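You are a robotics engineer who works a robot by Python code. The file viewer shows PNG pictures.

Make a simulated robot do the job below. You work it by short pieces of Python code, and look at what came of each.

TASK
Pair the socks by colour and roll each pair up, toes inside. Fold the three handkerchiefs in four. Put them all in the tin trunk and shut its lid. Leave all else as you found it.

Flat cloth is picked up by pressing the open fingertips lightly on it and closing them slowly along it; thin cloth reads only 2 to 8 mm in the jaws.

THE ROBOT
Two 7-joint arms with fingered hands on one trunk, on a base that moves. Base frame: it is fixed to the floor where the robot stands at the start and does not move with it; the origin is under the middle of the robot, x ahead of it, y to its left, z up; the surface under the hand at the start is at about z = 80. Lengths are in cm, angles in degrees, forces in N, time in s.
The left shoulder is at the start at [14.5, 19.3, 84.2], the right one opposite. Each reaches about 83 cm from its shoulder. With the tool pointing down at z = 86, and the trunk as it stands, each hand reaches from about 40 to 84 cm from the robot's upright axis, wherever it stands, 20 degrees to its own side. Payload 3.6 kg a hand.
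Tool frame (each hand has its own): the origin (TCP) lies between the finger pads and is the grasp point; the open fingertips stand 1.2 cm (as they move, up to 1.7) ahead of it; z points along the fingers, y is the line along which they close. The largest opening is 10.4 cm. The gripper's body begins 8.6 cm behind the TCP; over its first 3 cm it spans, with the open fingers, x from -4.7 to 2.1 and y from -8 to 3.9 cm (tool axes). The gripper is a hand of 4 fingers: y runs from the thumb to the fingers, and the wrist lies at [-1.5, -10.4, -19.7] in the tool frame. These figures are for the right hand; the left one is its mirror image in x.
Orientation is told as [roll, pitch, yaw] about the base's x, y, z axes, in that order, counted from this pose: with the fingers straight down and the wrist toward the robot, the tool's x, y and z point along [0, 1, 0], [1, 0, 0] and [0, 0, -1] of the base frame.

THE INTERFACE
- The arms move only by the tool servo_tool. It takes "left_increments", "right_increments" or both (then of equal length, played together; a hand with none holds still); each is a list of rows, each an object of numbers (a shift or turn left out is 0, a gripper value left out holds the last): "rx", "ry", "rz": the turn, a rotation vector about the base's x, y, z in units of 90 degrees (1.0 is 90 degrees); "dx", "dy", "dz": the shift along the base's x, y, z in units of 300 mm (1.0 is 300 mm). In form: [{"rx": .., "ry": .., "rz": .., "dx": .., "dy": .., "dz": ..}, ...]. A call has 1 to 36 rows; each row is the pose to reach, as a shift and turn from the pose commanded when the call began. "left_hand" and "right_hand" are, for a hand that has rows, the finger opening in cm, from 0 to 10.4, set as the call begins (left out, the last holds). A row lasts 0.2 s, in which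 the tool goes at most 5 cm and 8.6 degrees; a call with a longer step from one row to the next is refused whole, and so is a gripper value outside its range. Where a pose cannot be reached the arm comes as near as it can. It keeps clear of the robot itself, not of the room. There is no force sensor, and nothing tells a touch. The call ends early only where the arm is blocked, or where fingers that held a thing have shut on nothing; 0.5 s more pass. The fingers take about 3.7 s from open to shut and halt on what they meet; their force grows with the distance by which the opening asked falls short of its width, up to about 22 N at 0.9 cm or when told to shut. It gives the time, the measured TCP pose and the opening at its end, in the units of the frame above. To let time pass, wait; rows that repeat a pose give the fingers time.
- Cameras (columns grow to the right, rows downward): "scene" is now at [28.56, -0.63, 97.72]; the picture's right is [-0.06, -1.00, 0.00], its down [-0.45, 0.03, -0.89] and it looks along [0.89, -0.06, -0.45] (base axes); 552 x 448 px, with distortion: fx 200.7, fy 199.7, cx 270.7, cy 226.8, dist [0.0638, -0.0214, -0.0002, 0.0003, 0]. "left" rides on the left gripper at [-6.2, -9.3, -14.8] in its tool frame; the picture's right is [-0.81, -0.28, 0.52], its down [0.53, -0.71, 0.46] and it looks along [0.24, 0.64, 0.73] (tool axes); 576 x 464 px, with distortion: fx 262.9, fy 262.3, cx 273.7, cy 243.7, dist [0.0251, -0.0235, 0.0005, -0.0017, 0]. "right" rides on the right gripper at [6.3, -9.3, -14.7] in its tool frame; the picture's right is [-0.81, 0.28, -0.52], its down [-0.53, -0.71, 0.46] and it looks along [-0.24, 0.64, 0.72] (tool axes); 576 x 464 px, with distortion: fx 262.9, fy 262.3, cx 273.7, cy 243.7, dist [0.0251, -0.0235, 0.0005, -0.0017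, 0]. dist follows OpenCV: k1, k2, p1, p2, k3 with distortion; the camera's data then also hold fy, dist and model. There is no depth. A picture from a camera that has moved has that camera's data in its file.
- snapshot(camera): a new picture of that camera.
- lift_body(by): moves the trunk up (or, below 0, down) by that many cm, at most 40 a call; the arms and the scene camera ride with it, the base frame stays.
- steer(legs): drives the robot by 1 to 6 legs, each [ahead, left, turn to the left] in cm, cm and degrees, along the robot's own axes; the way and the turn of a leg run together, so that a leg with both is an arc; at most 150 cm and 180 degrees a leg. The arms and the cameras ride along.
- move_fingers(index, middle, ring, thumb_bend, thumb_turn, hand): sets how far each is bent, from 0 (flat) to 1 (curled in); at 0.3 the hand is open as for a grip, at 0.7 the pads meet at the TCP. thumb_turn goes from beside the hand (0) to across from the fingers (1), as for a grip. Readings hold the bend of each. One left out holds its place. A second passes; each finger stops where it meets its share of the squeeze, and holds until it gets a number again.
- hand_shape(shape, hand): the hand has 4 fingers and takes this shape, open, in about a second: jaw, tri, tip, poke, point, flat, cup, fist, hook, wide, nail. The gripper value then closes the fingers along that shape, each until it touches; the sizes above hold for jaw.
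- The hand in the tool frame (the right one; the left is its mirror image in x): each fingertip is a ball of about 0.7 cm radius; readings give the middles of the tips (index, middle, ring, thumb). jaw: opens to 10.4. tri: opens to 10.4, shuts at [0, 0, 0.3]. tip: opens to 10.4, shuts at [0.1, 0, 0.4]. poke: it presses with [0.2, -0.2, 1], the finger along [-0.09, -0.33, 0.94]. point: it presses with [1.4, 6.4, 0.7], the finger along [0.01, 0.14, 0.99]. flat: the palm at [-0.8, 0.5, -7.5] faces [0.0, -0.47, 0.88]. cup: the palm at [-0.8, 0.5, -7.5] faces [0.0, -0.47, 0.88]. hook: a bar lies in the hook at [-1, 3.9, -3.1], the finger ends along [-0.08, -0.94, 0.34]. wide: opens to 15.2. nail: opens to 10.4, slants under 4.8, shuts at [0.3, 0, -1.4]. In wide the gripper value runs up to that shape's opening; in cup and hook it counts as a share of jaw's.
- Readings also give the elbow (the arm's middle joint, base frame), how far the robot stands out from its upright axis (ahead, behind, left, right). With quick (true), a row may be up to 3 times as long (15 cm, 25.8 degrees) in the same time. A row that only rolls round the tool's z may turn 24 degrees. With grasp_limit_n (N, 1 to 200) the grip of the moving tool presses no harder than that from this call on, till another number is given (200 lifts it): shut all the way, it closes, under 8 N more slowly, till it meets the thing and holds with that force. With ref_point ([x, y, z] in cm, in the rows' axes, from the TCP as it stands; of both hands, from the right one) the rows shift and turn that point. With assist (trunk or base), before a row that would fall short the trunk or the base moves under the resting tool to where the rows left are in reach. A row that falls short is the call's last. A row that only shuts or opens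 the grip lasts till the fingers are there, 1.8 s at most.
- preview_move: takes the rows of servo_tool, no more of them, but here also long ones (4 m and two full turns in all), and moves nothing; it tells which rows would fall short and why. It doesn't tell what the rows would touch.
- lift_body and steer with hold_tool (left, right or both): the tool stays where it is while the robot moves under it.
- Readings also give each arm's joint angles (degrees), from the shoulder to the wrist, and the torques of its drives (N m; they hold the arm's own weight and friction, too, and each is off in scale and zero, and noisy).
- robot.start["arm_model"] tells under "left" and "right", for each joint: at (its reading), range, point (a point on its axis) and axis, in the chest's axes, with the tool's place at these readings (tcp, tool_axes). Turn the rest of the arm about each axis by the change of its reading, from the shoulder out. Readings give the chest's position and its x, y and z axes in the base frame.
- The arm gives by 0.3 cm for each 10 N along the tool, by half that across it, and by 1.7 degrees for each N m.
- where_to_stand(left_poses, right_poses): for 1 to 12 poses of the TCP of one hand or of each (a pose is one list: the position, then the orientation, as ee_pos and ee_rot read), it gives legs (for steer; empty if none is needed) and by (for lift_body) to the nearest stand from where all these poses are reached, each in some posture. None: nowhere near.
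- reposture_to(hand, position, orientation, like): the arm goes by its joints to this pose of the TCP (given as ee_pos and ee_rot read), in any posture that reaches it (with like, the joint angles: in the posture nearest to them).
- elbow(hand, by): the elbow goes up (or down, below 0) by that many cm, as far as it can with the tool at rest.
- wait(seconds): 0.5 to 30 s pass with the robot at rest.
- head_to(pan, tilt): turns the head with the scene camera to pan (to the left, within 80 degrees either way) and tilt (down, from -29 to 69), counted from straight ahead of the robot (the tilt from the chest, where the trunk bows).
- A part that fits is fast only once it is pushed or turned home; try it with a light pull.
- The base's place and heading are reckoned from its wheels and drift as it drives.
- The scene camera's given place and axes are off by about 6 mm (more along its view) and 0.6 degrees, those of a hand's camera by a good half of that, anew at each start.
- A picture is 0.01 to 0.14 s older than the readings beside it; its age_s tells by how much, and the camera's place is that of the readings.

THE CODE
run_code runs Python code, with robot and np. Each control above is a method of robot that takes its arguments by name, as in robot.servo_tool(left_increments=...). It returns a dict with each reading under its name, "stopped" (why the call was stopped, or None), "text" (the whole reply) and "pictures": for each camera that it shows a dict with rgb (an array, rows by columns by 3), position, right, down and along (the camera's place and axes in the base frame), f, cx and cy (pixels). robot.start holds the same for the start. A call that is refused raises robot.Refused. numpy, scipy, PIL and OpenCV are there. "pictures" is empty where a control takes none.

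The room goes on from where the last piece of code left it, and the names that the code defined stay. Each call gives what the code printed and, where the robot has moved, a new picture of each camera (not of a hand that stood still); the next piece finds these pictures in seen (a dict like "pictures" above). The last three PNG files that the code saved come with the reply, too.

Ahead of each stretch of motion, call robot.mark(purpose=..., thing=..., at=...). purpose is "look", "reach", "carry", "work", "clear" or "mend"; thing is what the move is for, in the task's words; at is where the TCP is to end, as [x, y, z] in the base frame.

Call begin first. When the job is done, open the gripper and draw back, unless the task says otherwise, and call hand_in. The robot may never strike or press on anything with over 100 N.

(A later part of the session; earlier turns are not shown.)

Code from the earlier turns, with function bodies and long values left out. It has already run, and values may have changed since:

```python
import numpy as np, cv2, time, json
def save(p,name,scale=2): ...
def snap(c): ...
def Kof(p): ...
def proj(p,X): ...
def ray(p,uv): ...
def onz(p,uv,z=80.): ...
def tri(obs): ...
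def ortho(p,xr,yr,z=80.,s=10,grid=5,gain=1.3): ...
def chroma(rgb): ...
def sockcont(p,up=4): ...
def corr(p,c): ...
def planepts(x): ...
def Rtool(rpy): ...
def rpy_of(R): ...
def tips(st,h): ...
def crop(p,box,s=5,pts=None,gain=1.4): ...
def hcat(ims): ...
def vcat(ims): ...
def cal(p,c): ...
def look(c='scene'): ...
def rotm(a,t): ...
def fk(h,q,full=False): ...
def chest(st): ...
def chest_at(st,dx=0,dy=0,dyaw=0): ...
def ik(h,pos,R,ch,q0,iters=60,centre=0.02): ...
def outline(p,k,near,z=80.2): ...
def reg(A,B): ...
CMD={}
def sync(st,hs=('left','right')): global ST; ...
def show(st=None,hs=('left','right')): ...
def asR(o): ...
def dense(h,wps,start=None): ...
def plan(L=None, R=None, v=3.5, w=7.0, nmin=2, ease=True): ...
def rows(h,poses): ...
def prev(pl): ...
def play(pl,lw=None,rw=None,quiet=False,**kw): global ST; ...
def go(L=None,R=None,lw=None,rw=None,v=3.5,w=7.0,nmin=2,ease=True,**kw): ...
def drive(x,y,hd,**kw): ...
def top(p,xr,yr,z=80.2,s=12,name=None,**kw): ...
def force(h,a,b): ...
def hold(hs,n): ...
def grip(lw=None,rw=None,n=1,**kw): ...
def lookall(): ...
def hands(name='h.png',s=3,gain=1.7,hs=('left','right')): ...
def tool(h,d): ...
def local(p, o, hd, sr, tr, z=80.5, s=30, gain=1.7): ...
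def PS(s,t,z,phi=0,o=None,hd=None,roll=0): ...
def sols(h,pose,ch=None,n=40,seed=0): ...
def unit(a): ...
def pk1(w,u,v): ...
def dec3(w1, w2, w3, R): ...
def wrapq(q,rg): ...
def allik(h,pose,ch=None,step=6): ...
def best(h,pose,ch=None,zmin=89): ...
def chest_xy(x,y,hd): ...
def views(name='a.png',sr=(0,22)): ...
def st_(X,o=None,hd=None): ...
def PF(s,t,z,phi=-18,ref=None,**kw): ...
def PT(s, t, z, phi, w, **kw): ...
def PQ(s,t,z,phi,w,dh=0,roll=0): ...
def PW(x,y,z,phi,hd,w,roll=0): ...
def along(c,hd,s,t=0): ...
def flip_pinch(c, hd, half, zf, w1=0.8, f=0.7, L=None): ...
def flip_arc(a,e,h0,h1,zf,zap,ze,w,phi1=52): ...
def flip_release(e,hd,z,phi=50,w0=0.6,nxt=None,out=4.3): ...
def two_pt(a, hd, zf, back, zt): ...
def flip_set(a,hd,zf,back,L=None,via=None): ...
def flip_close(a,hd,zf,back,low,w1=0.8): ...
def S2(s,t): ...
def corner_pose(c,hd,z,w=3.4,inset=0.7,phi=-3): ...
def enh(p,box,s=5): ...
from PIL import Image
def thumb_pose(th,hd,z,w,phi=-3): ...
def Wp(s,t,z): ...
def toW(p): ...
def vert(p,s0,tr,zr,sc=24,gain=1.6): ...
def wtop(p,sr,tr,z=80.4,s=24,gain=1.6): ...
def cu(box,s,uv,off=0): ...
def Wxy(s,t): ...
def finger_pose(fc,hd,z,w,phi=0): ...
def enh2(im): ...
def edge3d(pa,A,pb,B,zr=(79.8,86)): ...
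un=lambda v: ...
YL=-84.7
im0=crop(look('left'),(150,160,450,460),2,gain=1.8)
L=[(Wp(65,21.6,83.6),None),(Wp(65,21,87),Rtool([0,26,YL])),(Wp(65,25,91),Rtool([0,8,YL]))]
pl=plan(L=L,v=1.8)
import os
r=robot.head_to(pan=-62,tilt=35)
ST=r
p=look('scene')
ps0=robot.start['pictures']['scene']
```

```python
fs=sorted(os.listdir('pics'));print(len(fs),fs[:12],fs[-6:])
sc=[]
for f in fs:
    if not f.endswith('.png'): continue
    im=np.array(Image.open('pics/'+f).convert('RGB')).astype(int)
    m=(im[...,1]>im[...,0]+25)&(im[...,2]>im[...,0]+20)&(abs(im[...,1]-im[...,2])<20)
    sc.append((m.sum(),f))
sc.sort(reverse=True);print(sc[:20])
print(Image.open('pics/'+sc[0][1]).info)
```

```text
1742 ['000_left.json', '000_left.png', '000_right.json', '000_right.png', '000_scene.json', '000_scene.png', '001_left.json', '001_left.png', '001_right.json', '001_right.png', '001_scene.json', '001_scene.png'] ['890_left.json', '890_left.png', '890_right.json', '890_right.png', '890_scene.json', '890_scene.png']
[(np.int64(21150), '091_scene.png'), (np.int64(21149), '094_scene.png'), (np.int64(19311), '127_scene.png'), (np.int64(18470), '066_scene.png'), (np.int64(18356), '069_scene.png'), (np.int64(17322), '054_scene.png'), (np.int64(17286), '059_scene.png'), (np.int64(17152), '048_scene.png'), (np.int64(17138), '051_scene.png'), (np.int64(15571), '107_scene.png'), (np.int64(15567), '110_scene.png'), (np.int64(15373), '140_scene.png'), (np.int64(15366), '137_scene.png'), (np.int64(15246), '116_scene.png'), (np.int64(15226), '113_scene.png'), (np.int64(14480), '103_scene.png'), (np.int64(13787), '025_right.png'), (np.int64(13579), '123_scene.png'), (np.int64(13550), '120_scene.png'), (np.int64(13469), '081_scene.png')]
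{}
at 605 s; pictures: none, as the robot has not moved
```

```python
import json
def ld(n):
    j=json.load(open('pics/'+n+'.json'));j['rgb']=np.array(Image.open('pics/'+n+'.png').convert('RGB'))
    return j
a=ld('091_scene');print({k:v for k,v in a.items() if k!='rgb'})
Image.fromarray(crop(a,(0,0,552,448),2,gain=1.3)).save('a.png')
Image.fromarray(crop(ld('127_scene'),(0,0,552,448),2,gain=1.3)).save('b.png')
Image.fromarray(crop(ld('025_right'),(0,0,576,464),2,gain=1.3)).save('c.png')
```

```text
{'position': [26.36, -23.1, 125.52], 'right': [0.0849, -0.9964, 0.0], 'down': [-0.9278, -0.0791, -0.3647], 'along': [0.3633, 0.0309, -0.9311], 'f': 200.7, 'cx': 270.7, 'cy': 226.8, 'fy': 199.7, 'dist': [0.0638, -0.0214, -0.0002, 0.0003, 0], 'model': 'radial', 'age_s': 0.027}
at 605 s; pictures: a.png, b.png, c.png
```

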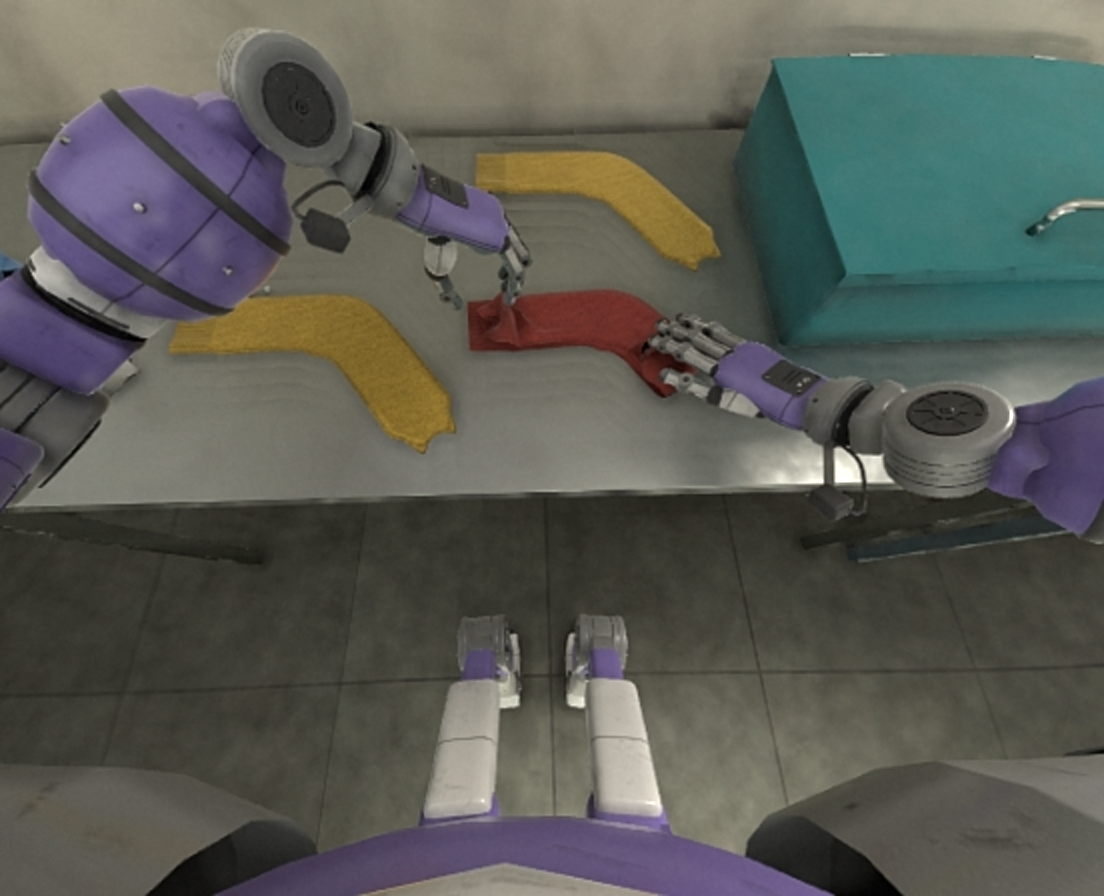

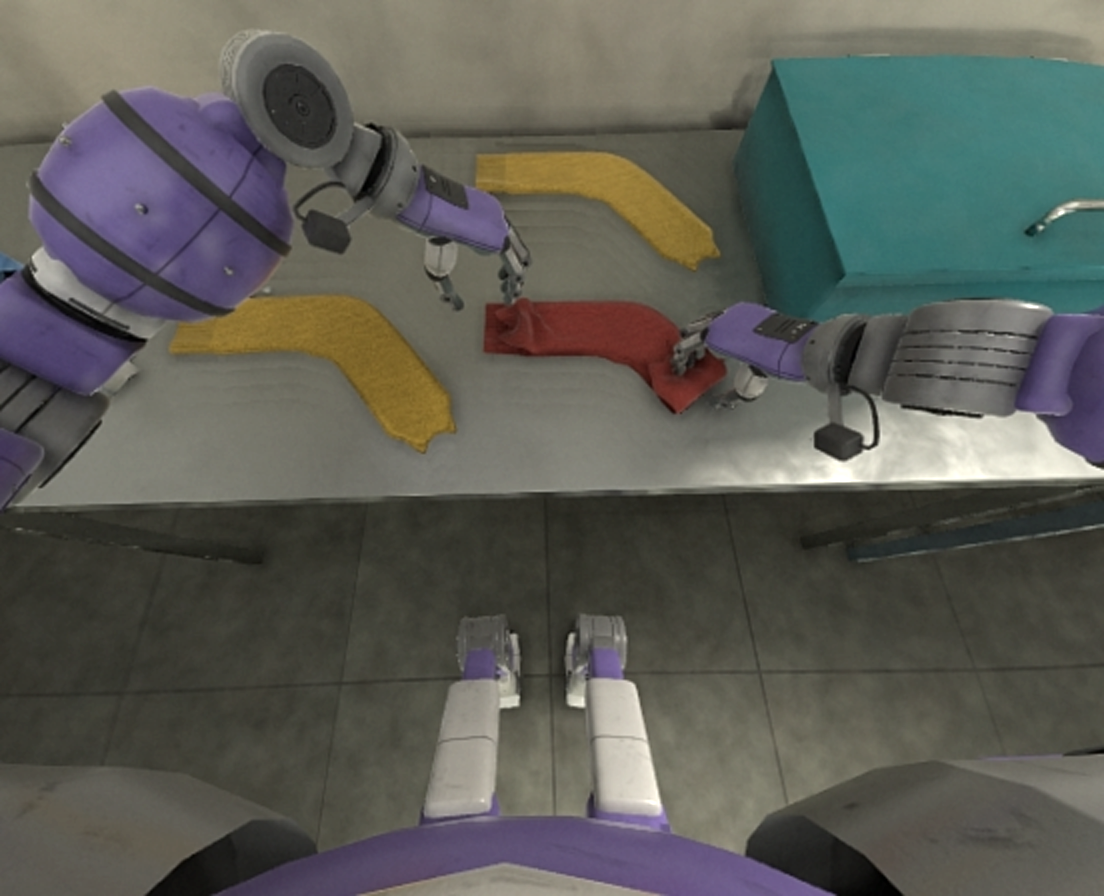

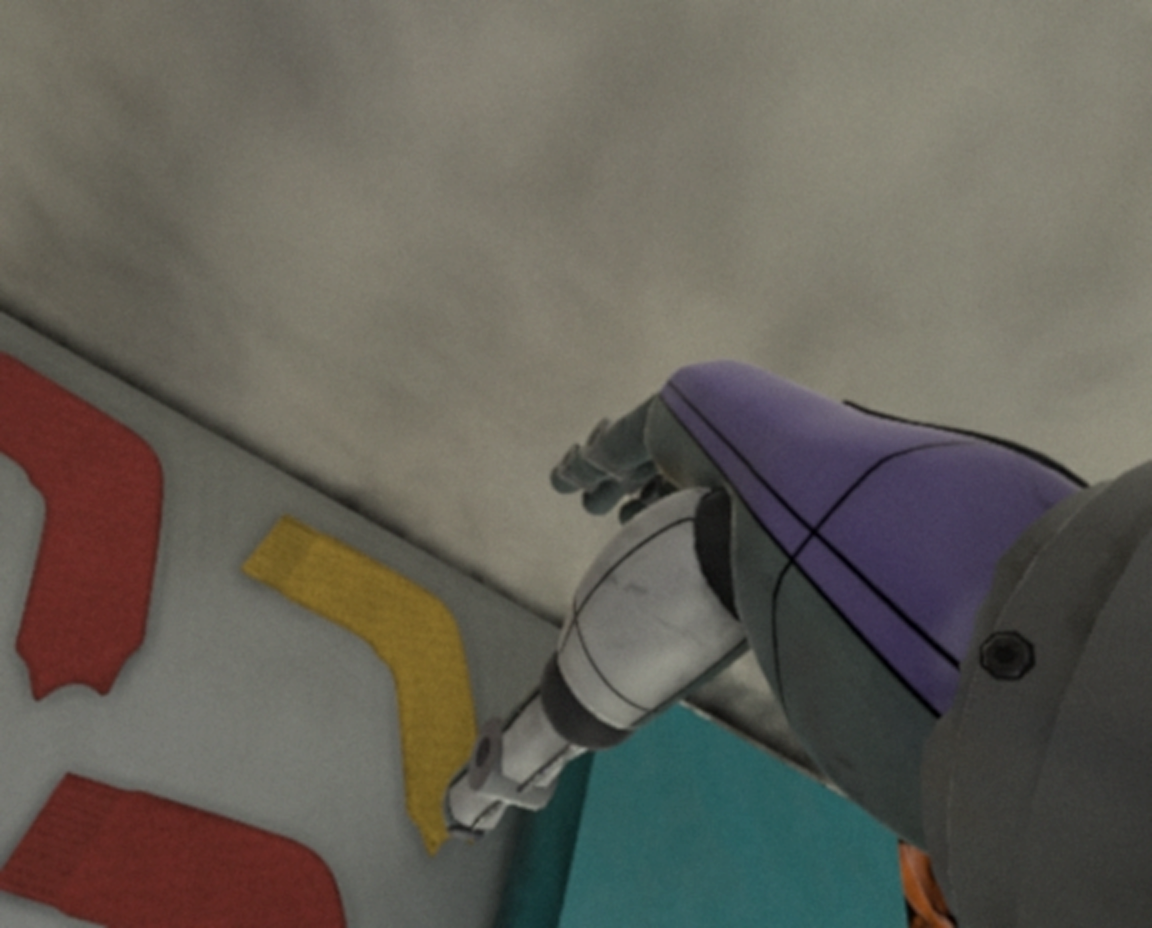

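```python
scn=[f[:-4] for f in fs if f.endswith('scene.png')]
print(len(scn))
sel=[n for n in scn if int(n[:3])>=520]
# drop near-duplicates
keep=[];last=None
for n in sel:
    im=cv2.resize(np.array(Image.open('pics/'+n+'.png').convert('RGB')),(69,56),interpolation=cv2.INTER_AREA).astype(float)
    if last is None or np.abs(im-last).mean()>2.0: keep.append(n);last=im
print(len(keep))
def sheet(ns,cols=6,box=(130,60,450,320),w=256):
    ims=[]
    for n in ns:
        im=np.array(Image.open('pics/'+n+'.png').convert('RGB'))[box[1]:box[3],box[0]:box[2]]
        im=np.clip(cv2.resize(im,(w,int(w*im.shape[0]/im.shape[1])),interpolation=cv2.INTER_AREA)*1.3,0,255).astype(np.uint8)
        cv2.putText(im,n[:3],(3,14),0,.5,(255,255,0),1);ims.append(im)
    while len(ims)%cols: ims.append(ims[0]*0)
    return np.vstack([np.hstack(ims[i:i+cols]) for i in range(0,len(ims),cols)])
Image.fromarray(sheet(keep[:30])).save('a.png')
if len(keep)>30: Image.fromarray(sheet(keep[30:60])).save('b.png')
pl_=look('left');pr=look('right')
Image.fromarray(hcat([crop(pl_,(0,100,400,464),2,gain=1.5),crop(pr,(0,100,400,464),2,gain=1.5)])).save('c.png')
```

```text
279
54
at 605 s; pictures: a.png, b.png, c.png
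```

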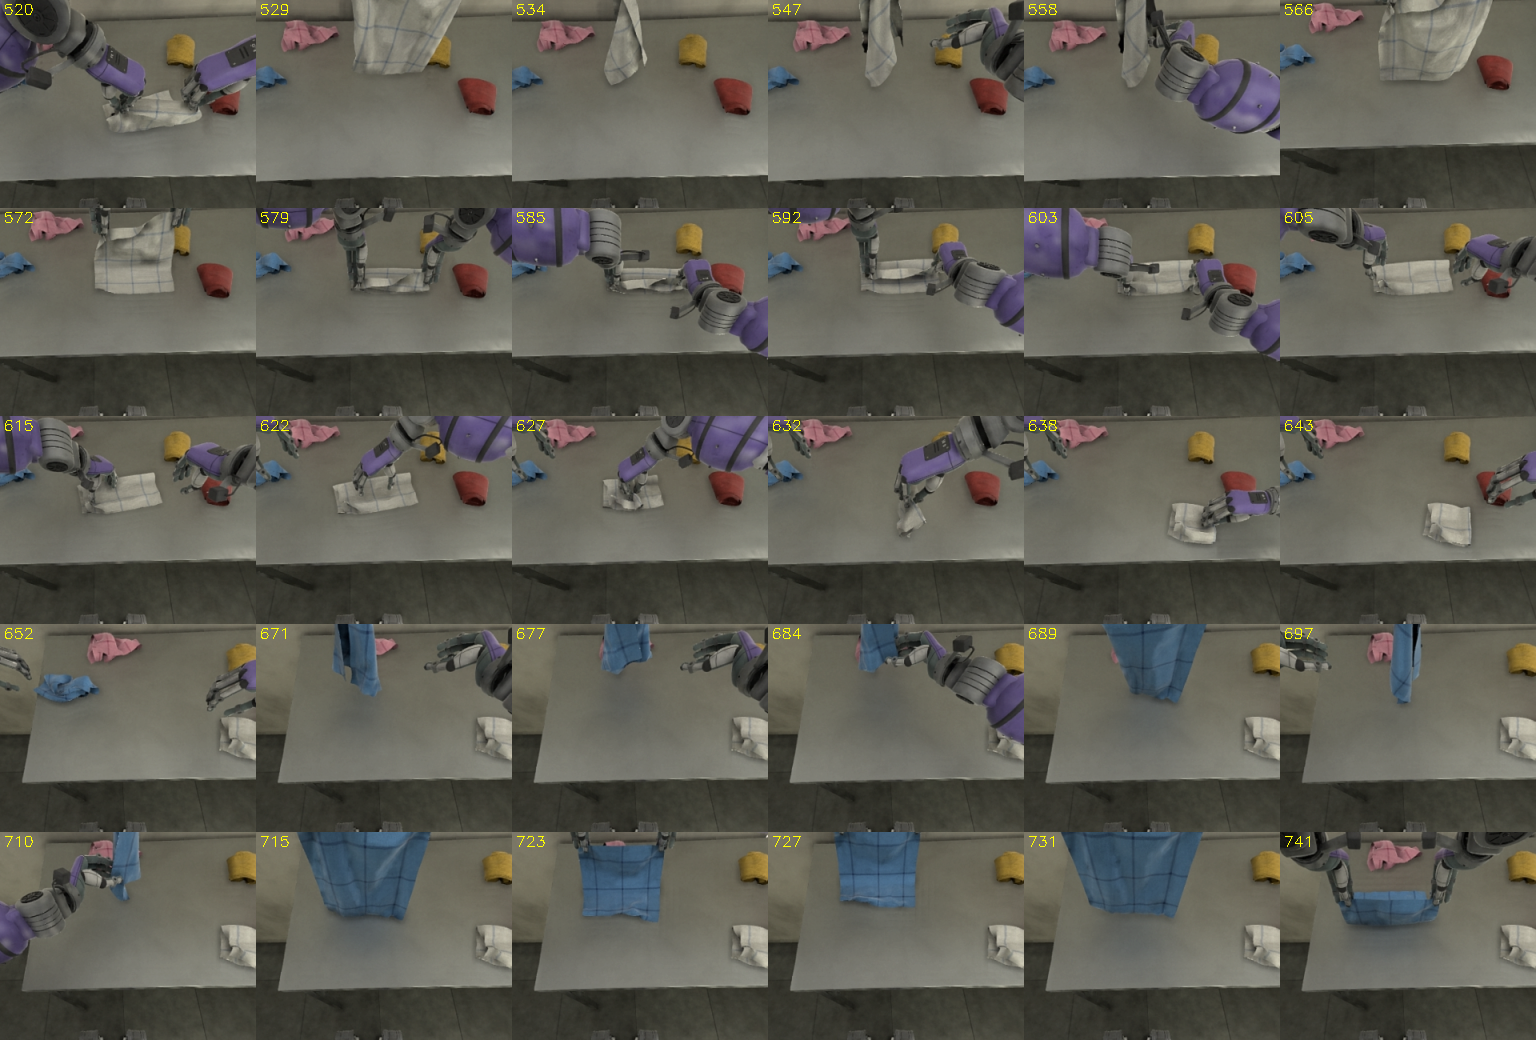

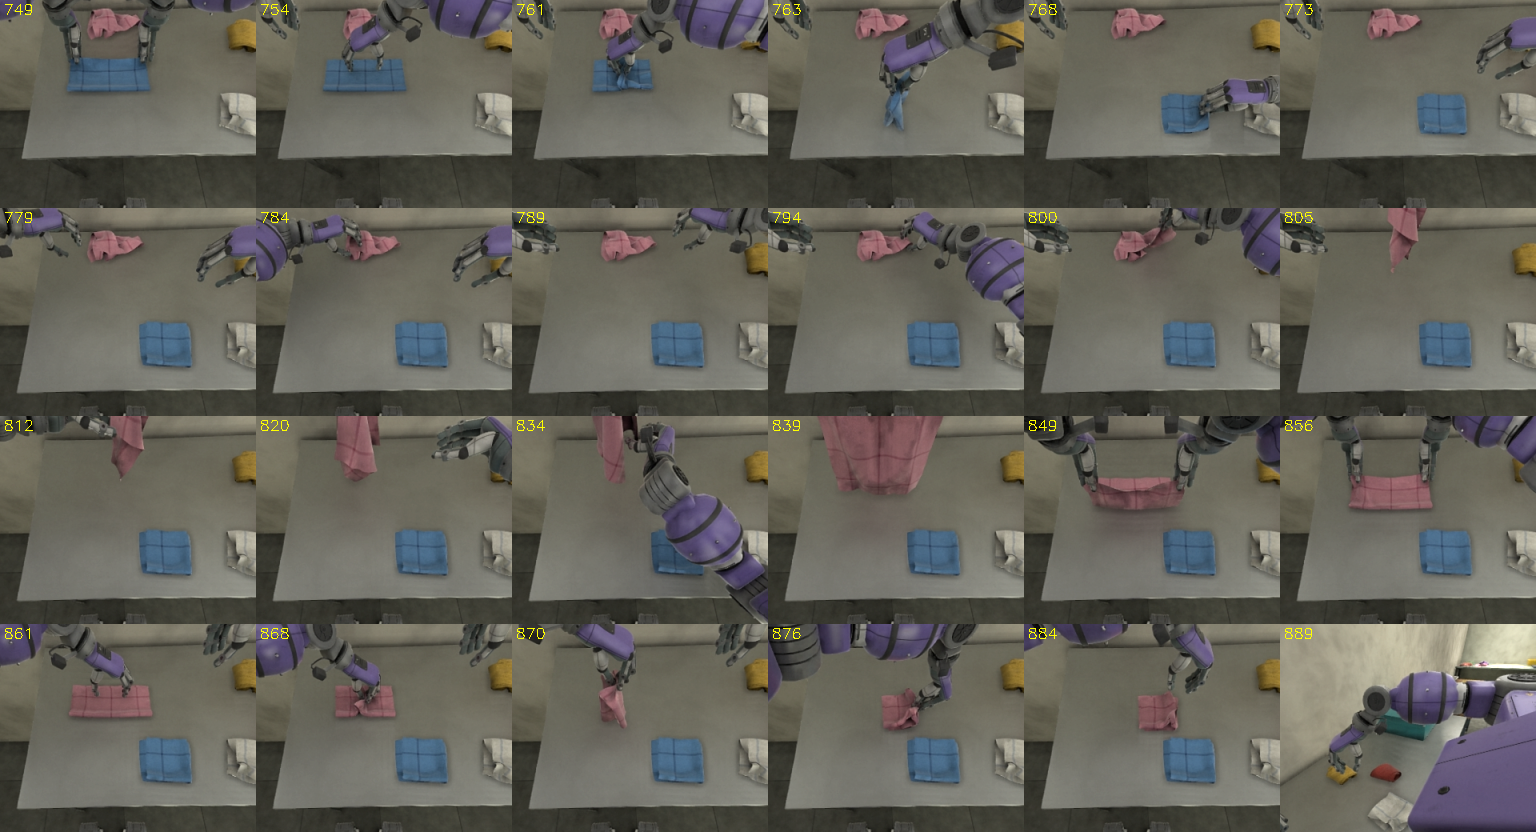

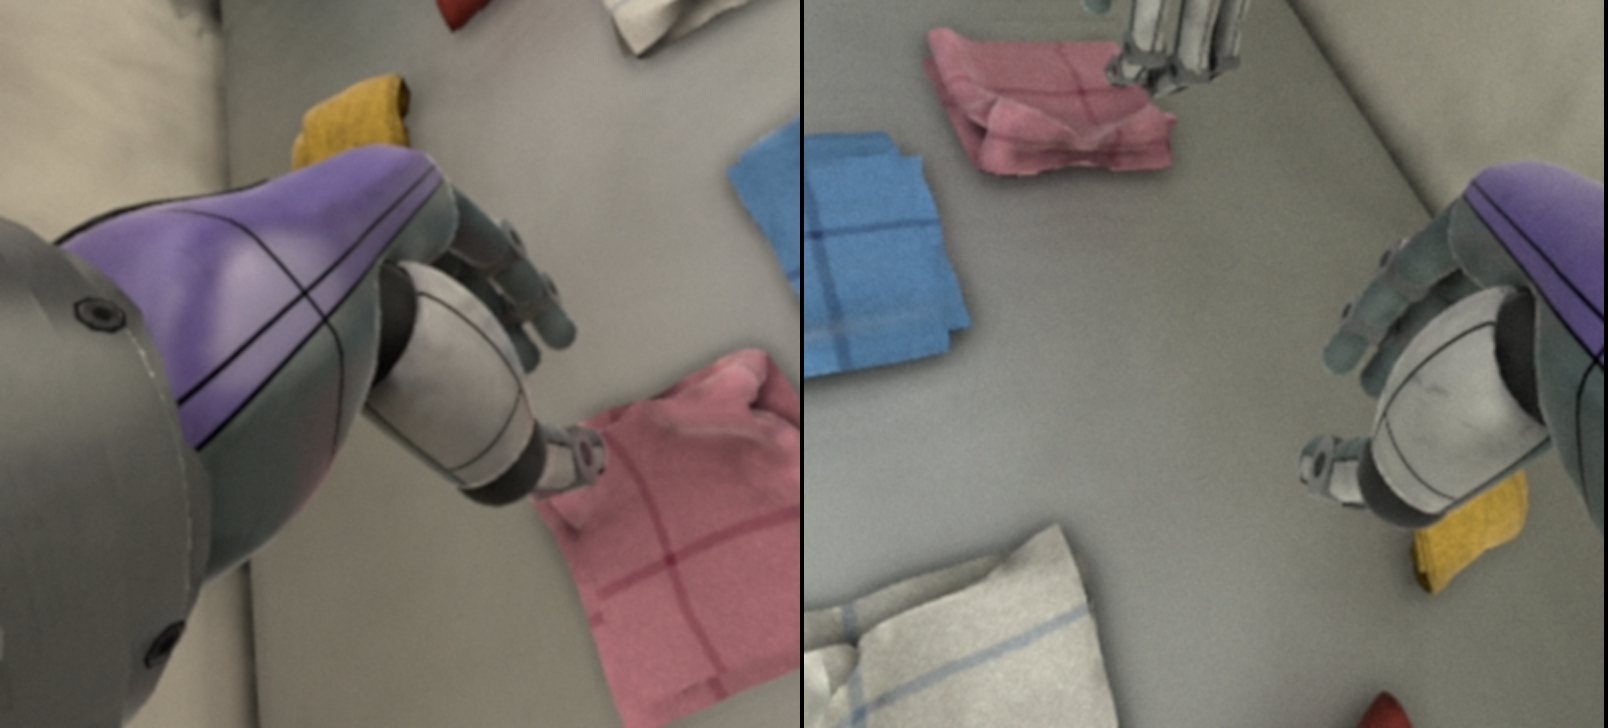

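```python
show()
pl_=look('left');pr=look('right');p=look('scene')
Image.fromarray(crop(pr,(45,100,205,200),8,gain=1.7)).save('a.png')
Image.fromarray(crop(pl_,(250,250,470,464),5,gain=1.6)).save('b.png')
Image.fromarray(crop(p,(45,330,175,448),8,gain=1.6)).save('c.png')
print(toW(pr['position']),toW(pl_['position']),toW(p['position']))
```

```text
t 605.1 stopped None base [13.67, 38.52, 5.6] chest [19.05, 38.71, 118.22] out [54.0, 26.0, 28.0, 57.0]
left [62.37, 30.9, 91.07] [0.1, 8.1, -84.7] cmd [62.41 30.9  91.  ] w 3.04 q [103.7, 10.2, -80.4, 83.8, 84.9, -67.9, -20.1] el [48.9, 63.7, 110.2]
   tips [[62.02, 28.75, 90.39], [63.6, 28.88, 90.37], [65.24, 28.85, 90.78], [62.06, 33.22, 91.09]] tq [13.51, -1.05, 7.23, 0.53, 0.25, 0.38, 0.02]
right [60.63, 6.61, 98.03] [-0.1, 0.0, 39.9] cmd [60.65  6.63 98.  ] w 2.21 q [82.3, 94.9, -55.8, 114.8, 102.3, -52.0, -17.3] el [26.5, -11.4, 118.8]
   tips [[61.66, 8.16, 97.61], [62.66, 6.93, 97.64], [63.74, 5.69, 98.02], [59.17, 5.32, 97.77]] tq [6.74, 6.87, 7.08, -0.31, 0.22, 0.62, 0.03]
[ 50.44431662   0.98242962 112.92254671] [ 58.78565969  31.96039989 107.29871844] [ 31.11558525  27.83296382 129.46622113]
at 605 s; pictures: a.png, b.png, c.png
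```

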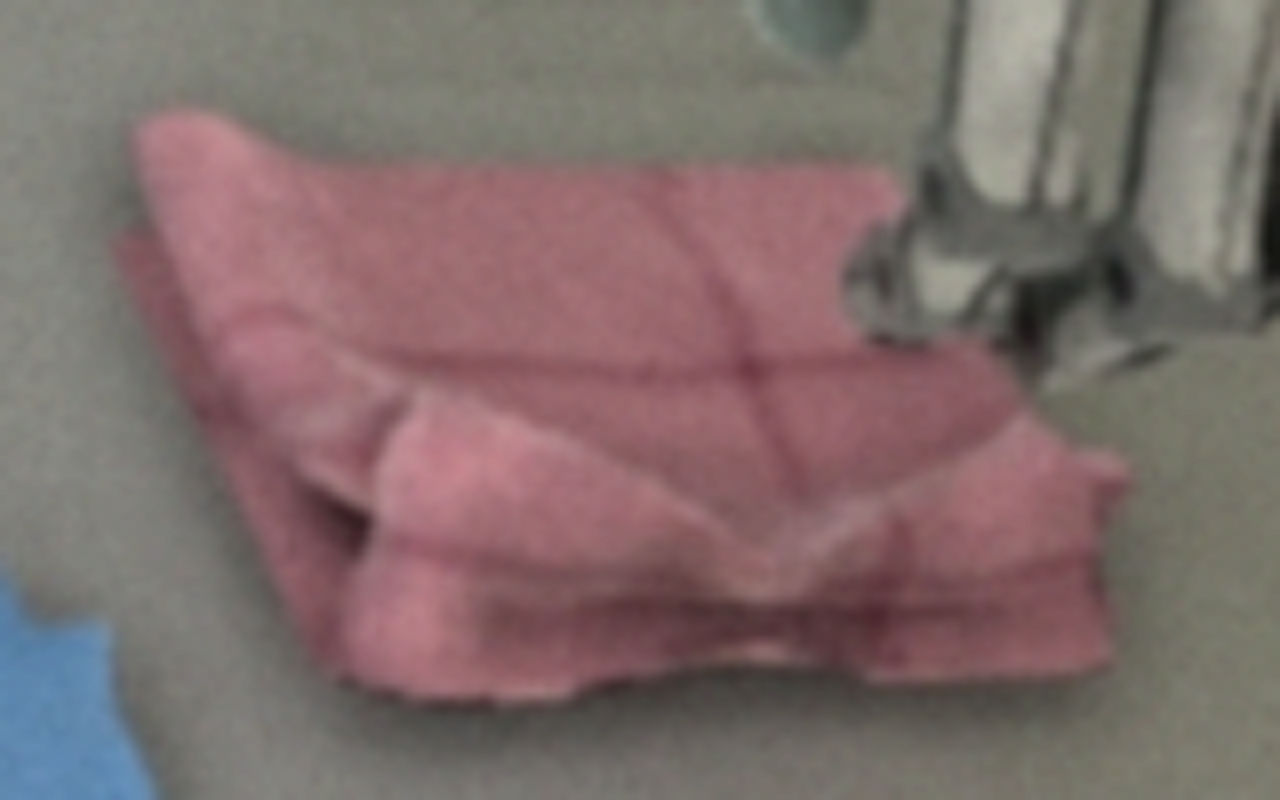

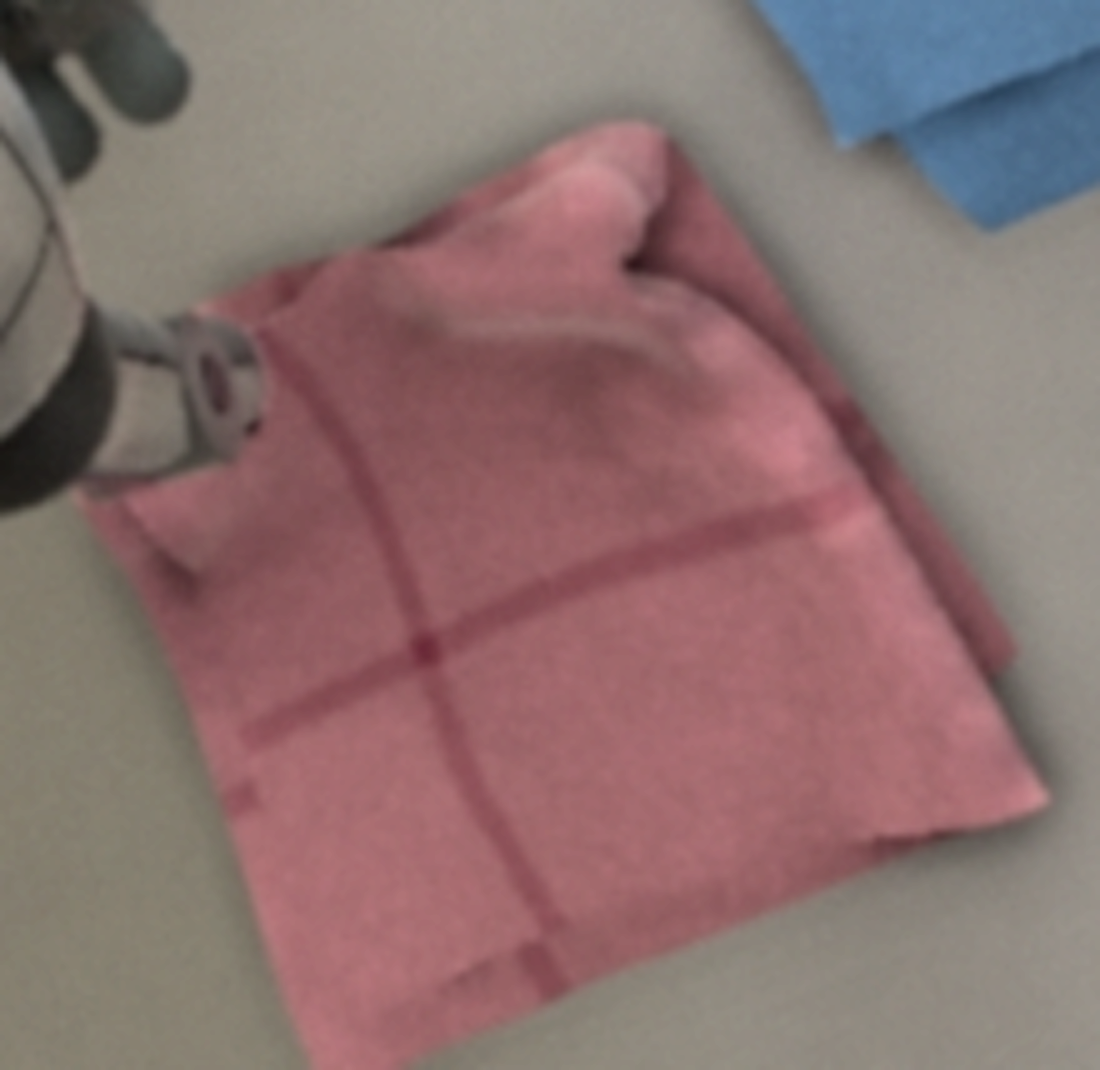

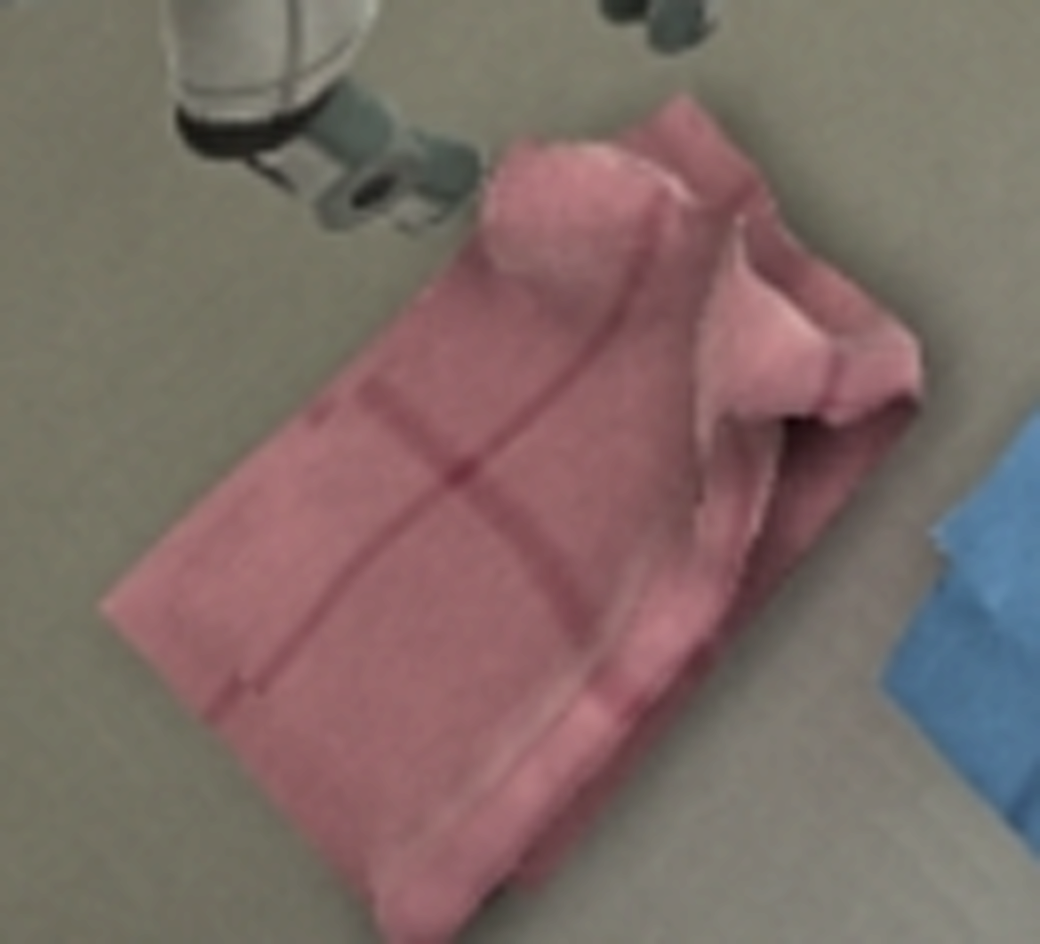

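```python
def c2(box0,s,uv): return (box0[0]+(uv[0]+.5)/s-.5,box0[1]+(uv[1]+.5)/s-.5)
A=lambda uv:(pr,c2((45,100),8,uv));B=lambda uv:(pl_,c2((250,250),5,uv));C=lambda uv:(p,c2((45,330),8,uv))
for nm,obs in dict(lip=[A((770,585)),B((370,255)),C((740,220))],cross=[A((748,372)),B((428,648)),C((460,472))],nearbump=[A((410,400)),B((635,268)),C((712,425))],farfoot=[A((1112,660)),C((685,95))]).items():
    X,e=tri(obs);print(nm,toW(X).round(1),e)
for uv in [(380,695),(570,695),(760,660),(900,682),(1110,662)]:
    print(uv,toW(onz(pr,[A(uv)[1]],80.3)[0]).round(1))
for uv in [(320,1064),(1050,800),(1015,660),(680,150),(80,500)]:
    print(uv,toW(onz(pl_,[B(uv)[1]],80.6)[0]).round(1))
print(np.array(ST['left_fingertips']))
```

```text
lip [64.4 24.1 82.6] [0.21 0.4  0.28]
cross [67.  30.5 80.4] [0.13 0.19 0.08]
nearbump [60.1 27.  84. ] [0.22 0.29 0.21]
farfoot [70.4 22.7 80.9] [0.09 0.09]
(380, 695) [59.  24.4 80.3]
(570, 695) [61.6 23.9 80.3]
(760, 660) [64.7 24.2 80.3]
(900, 682) [66.8 23.4 80.3]
(1110, 662) [70.9 23.2 80.3]
(320, 1064) [71.6 35.5 80.6]
(1050, 800) [58.9 35.8 80.6]
(1015, 660) [58.2 34.  80.6]
(680, 150) [58.1 24.8 80.6]
(80, 500) [72.5 25.2 80.6]
[[-0.55  2.18  0.38]
 [ 1.04  2.2   0.4 ]
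 [ 2.67  2.32 -0.03]
 [-0.09 -2.32  0.31]]
at 605 s; pictures: none, as the robot has not moved
```

```python
r=robot.head_to(pan=0,tilt=69);ST=r
P=Wp(64.3,25.05,81.05)
robot.mark(purpose='reach',thing='pink handkerchief',at=P.round(1).tolist())
go(L=[(Wp(64.4,25.05,85),Rtool([0,3,YL])),(P,Rtool([0,2,YL]))],lw=5.05,v=1.6,grasp_limit_n=200)
pl_=look('left');pr=look('right');p=look('scene')
Image.fromarray(crop(pr,(35,70,215,200),7,gain=1.7,pts=tips(ST,'left'))).save('a.png')
Image.fromarray(crop(pl_,(150,150,450,420),4,gain=1.6,pts=tips(ST,'left'))).save('b.png')
print([toW(x).round(1) for x in tips(ST,'left')])
```

```text
t 609.1 stopped None base [13.67, 38.52, 5.6] chest [19.02, 38.72, 118.21] out [54.0, 26.0, 30.0, 57.0]
left [61.74, 30.82, 81.25] [0.0, 1.9, -84.7] cmd [61.71 30.88 81.05] w 4.91 q [92.1, 12.7, -83.3, 81.0, 80.9, -55.0, -28.1] el [46.6, 64.8, 104.1]
   tips [[61.4, 27.7, 80.8], [63.13, 27.79, 80.73], [64.75, 27.91, 81.16], [61.47, 34.16, 81.04]] tq [11.17, -0.22, 5.52, 1.28, -0.03, 0.23, -0.03]
[array([63.7, 21.9, 80.8]), array([65.4, 21.8, 80.7]), array([67.1, 21.8, 81.2]), array([64.4, 28.3, 81. ])]
at 609 s; pictures: scene, left, a.png, b.png
```

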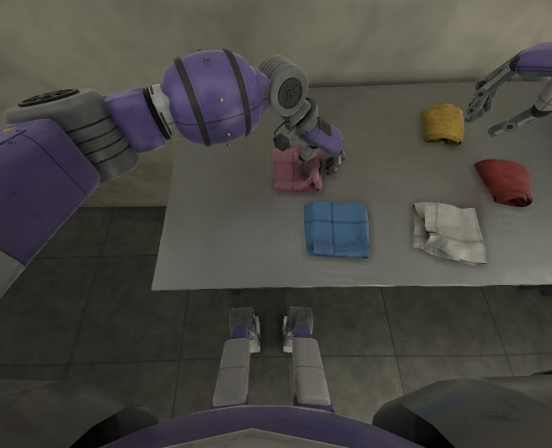

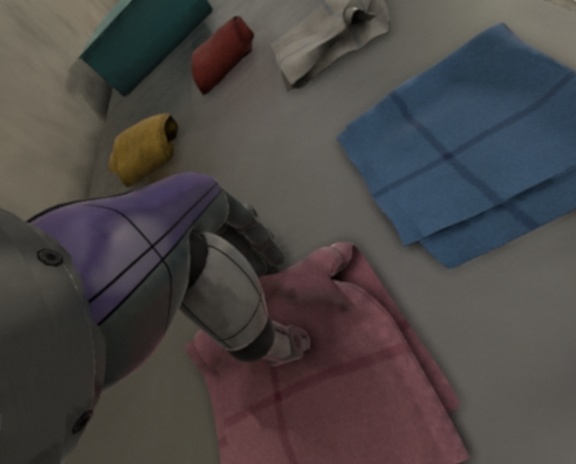

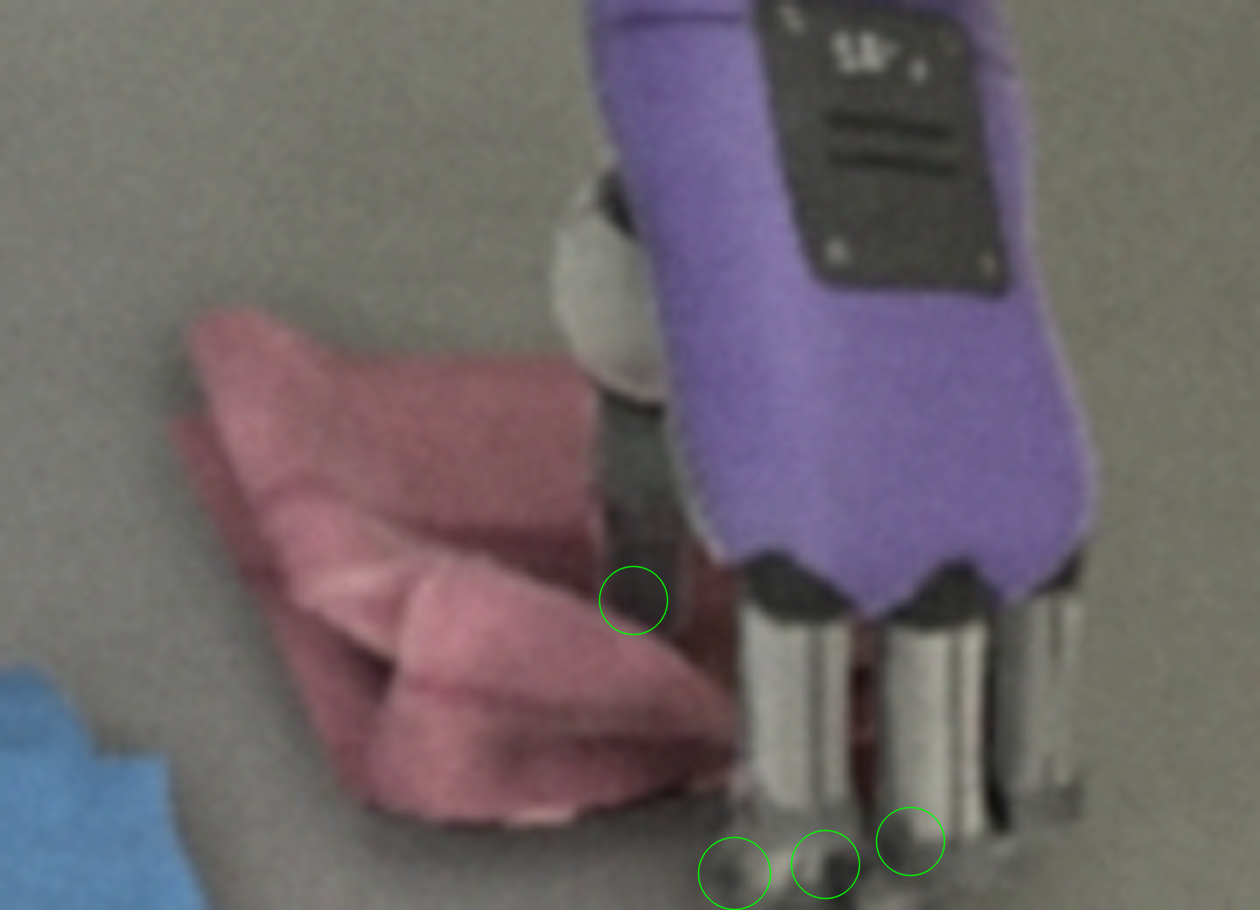

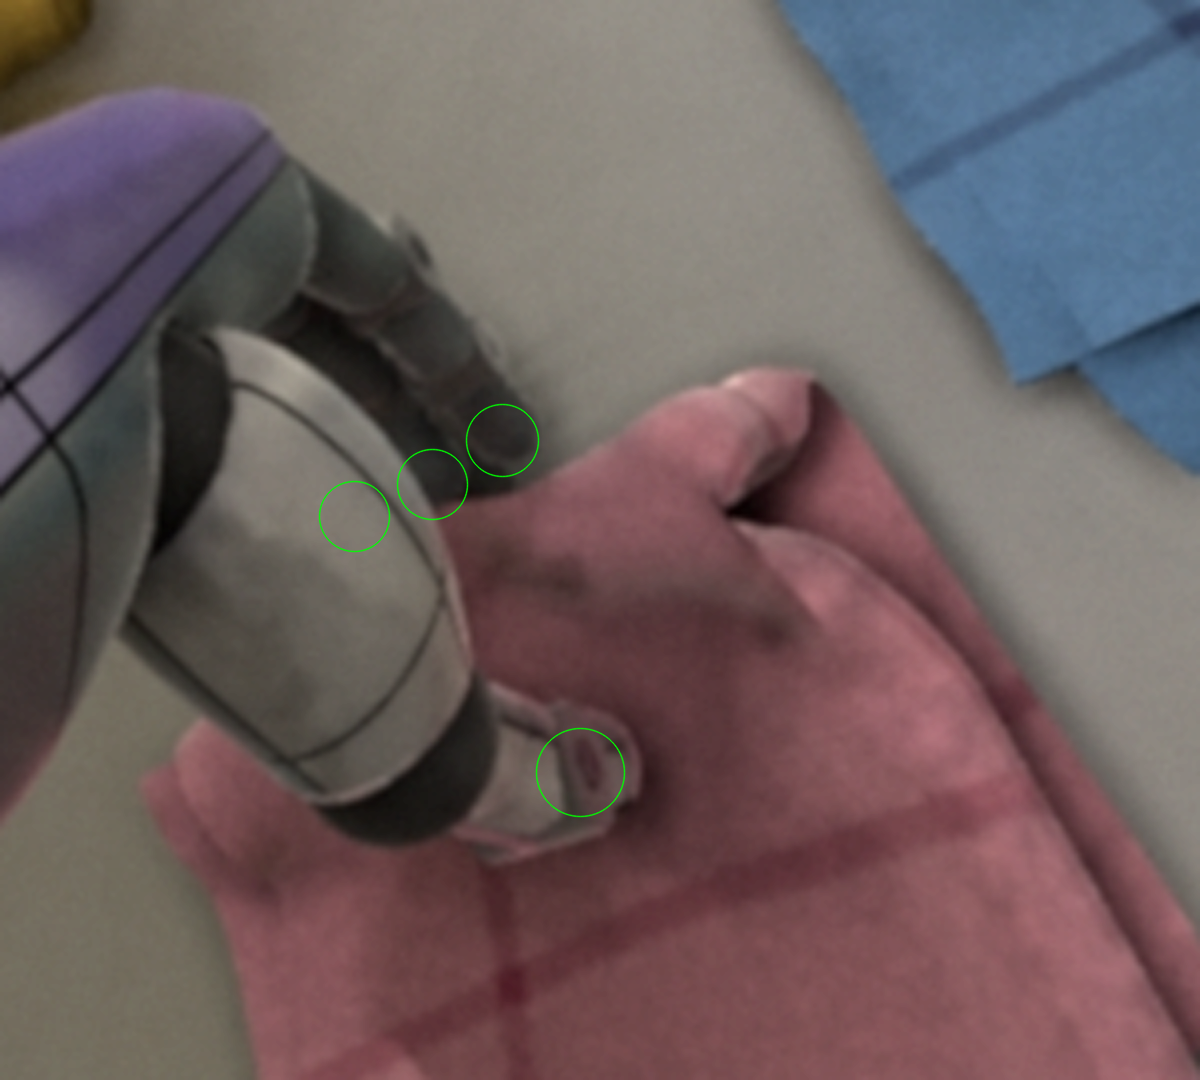

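```python
P=Wp(64.3,27.3,81.1)
robot.mark(purpose='reach',thing='pink handkerchief',at=P.round(1).tolist())
P0=CMD['left'][0].copy();Rr=Rtool([0,2,YL])
fr=[.05,.16,.28,.4,.52,.64,.76,.88,.97,1,1]
play({'left':[(P0+(P-P0)*f,Rr) for f in fr]},lw=0,grasp_limit_n=10)
pl_=look('left');pr=look('right');p=look('scene')
Image.fromarray(crop(pr,(35,70,215,200),7,gain=1.7,pts=tips(ST,'left'))).save('a.png')
Image.fromarray(crop(pl_,(150,150,450,420),4,gain=1.6,pts=tips(ST,'left'))).save('b.png')
Image.fromarray(crop(p,(260,125,360,205),10,gain=1.6)).save('c.png')
print([toW(x).round(1) for x in tips(ST,'left')])
```

```text
t 611.9 stopped None base [13.67, 38.52, 5.6] chest [19.03, 38.7, 118.21] out [54.0, 26.0, 32.0, 57.0]
left [61.48, 33.08, 81.31] [0.0, 2.1, -84.8] cmd [61.5  33.12 81.1 ] w 0.0 q [91.7, 16.5, -82.7, 84.3, 81.3, -55.5, -28.9] el [46.0, 66.8, 104.1]
   tips [[60.93, 32.52, 80.8], [62.59, 33.06, 80.8], [64.27, 33.3, 81.22], [61.41, 34.29, 80.9]] tq [10.98, 0.26, 4.9, 0.66, 0.0, 0.0, -0.03]
[array([63.7, 26.7, 80.8]), array([65.4, 27.1, 80.8]), array([67.1, 27.2, 81.2]), array([64.3, 28.5, 80.9])]
at 612 s; pictures: scene, left, a.png, b.png, c.png
```

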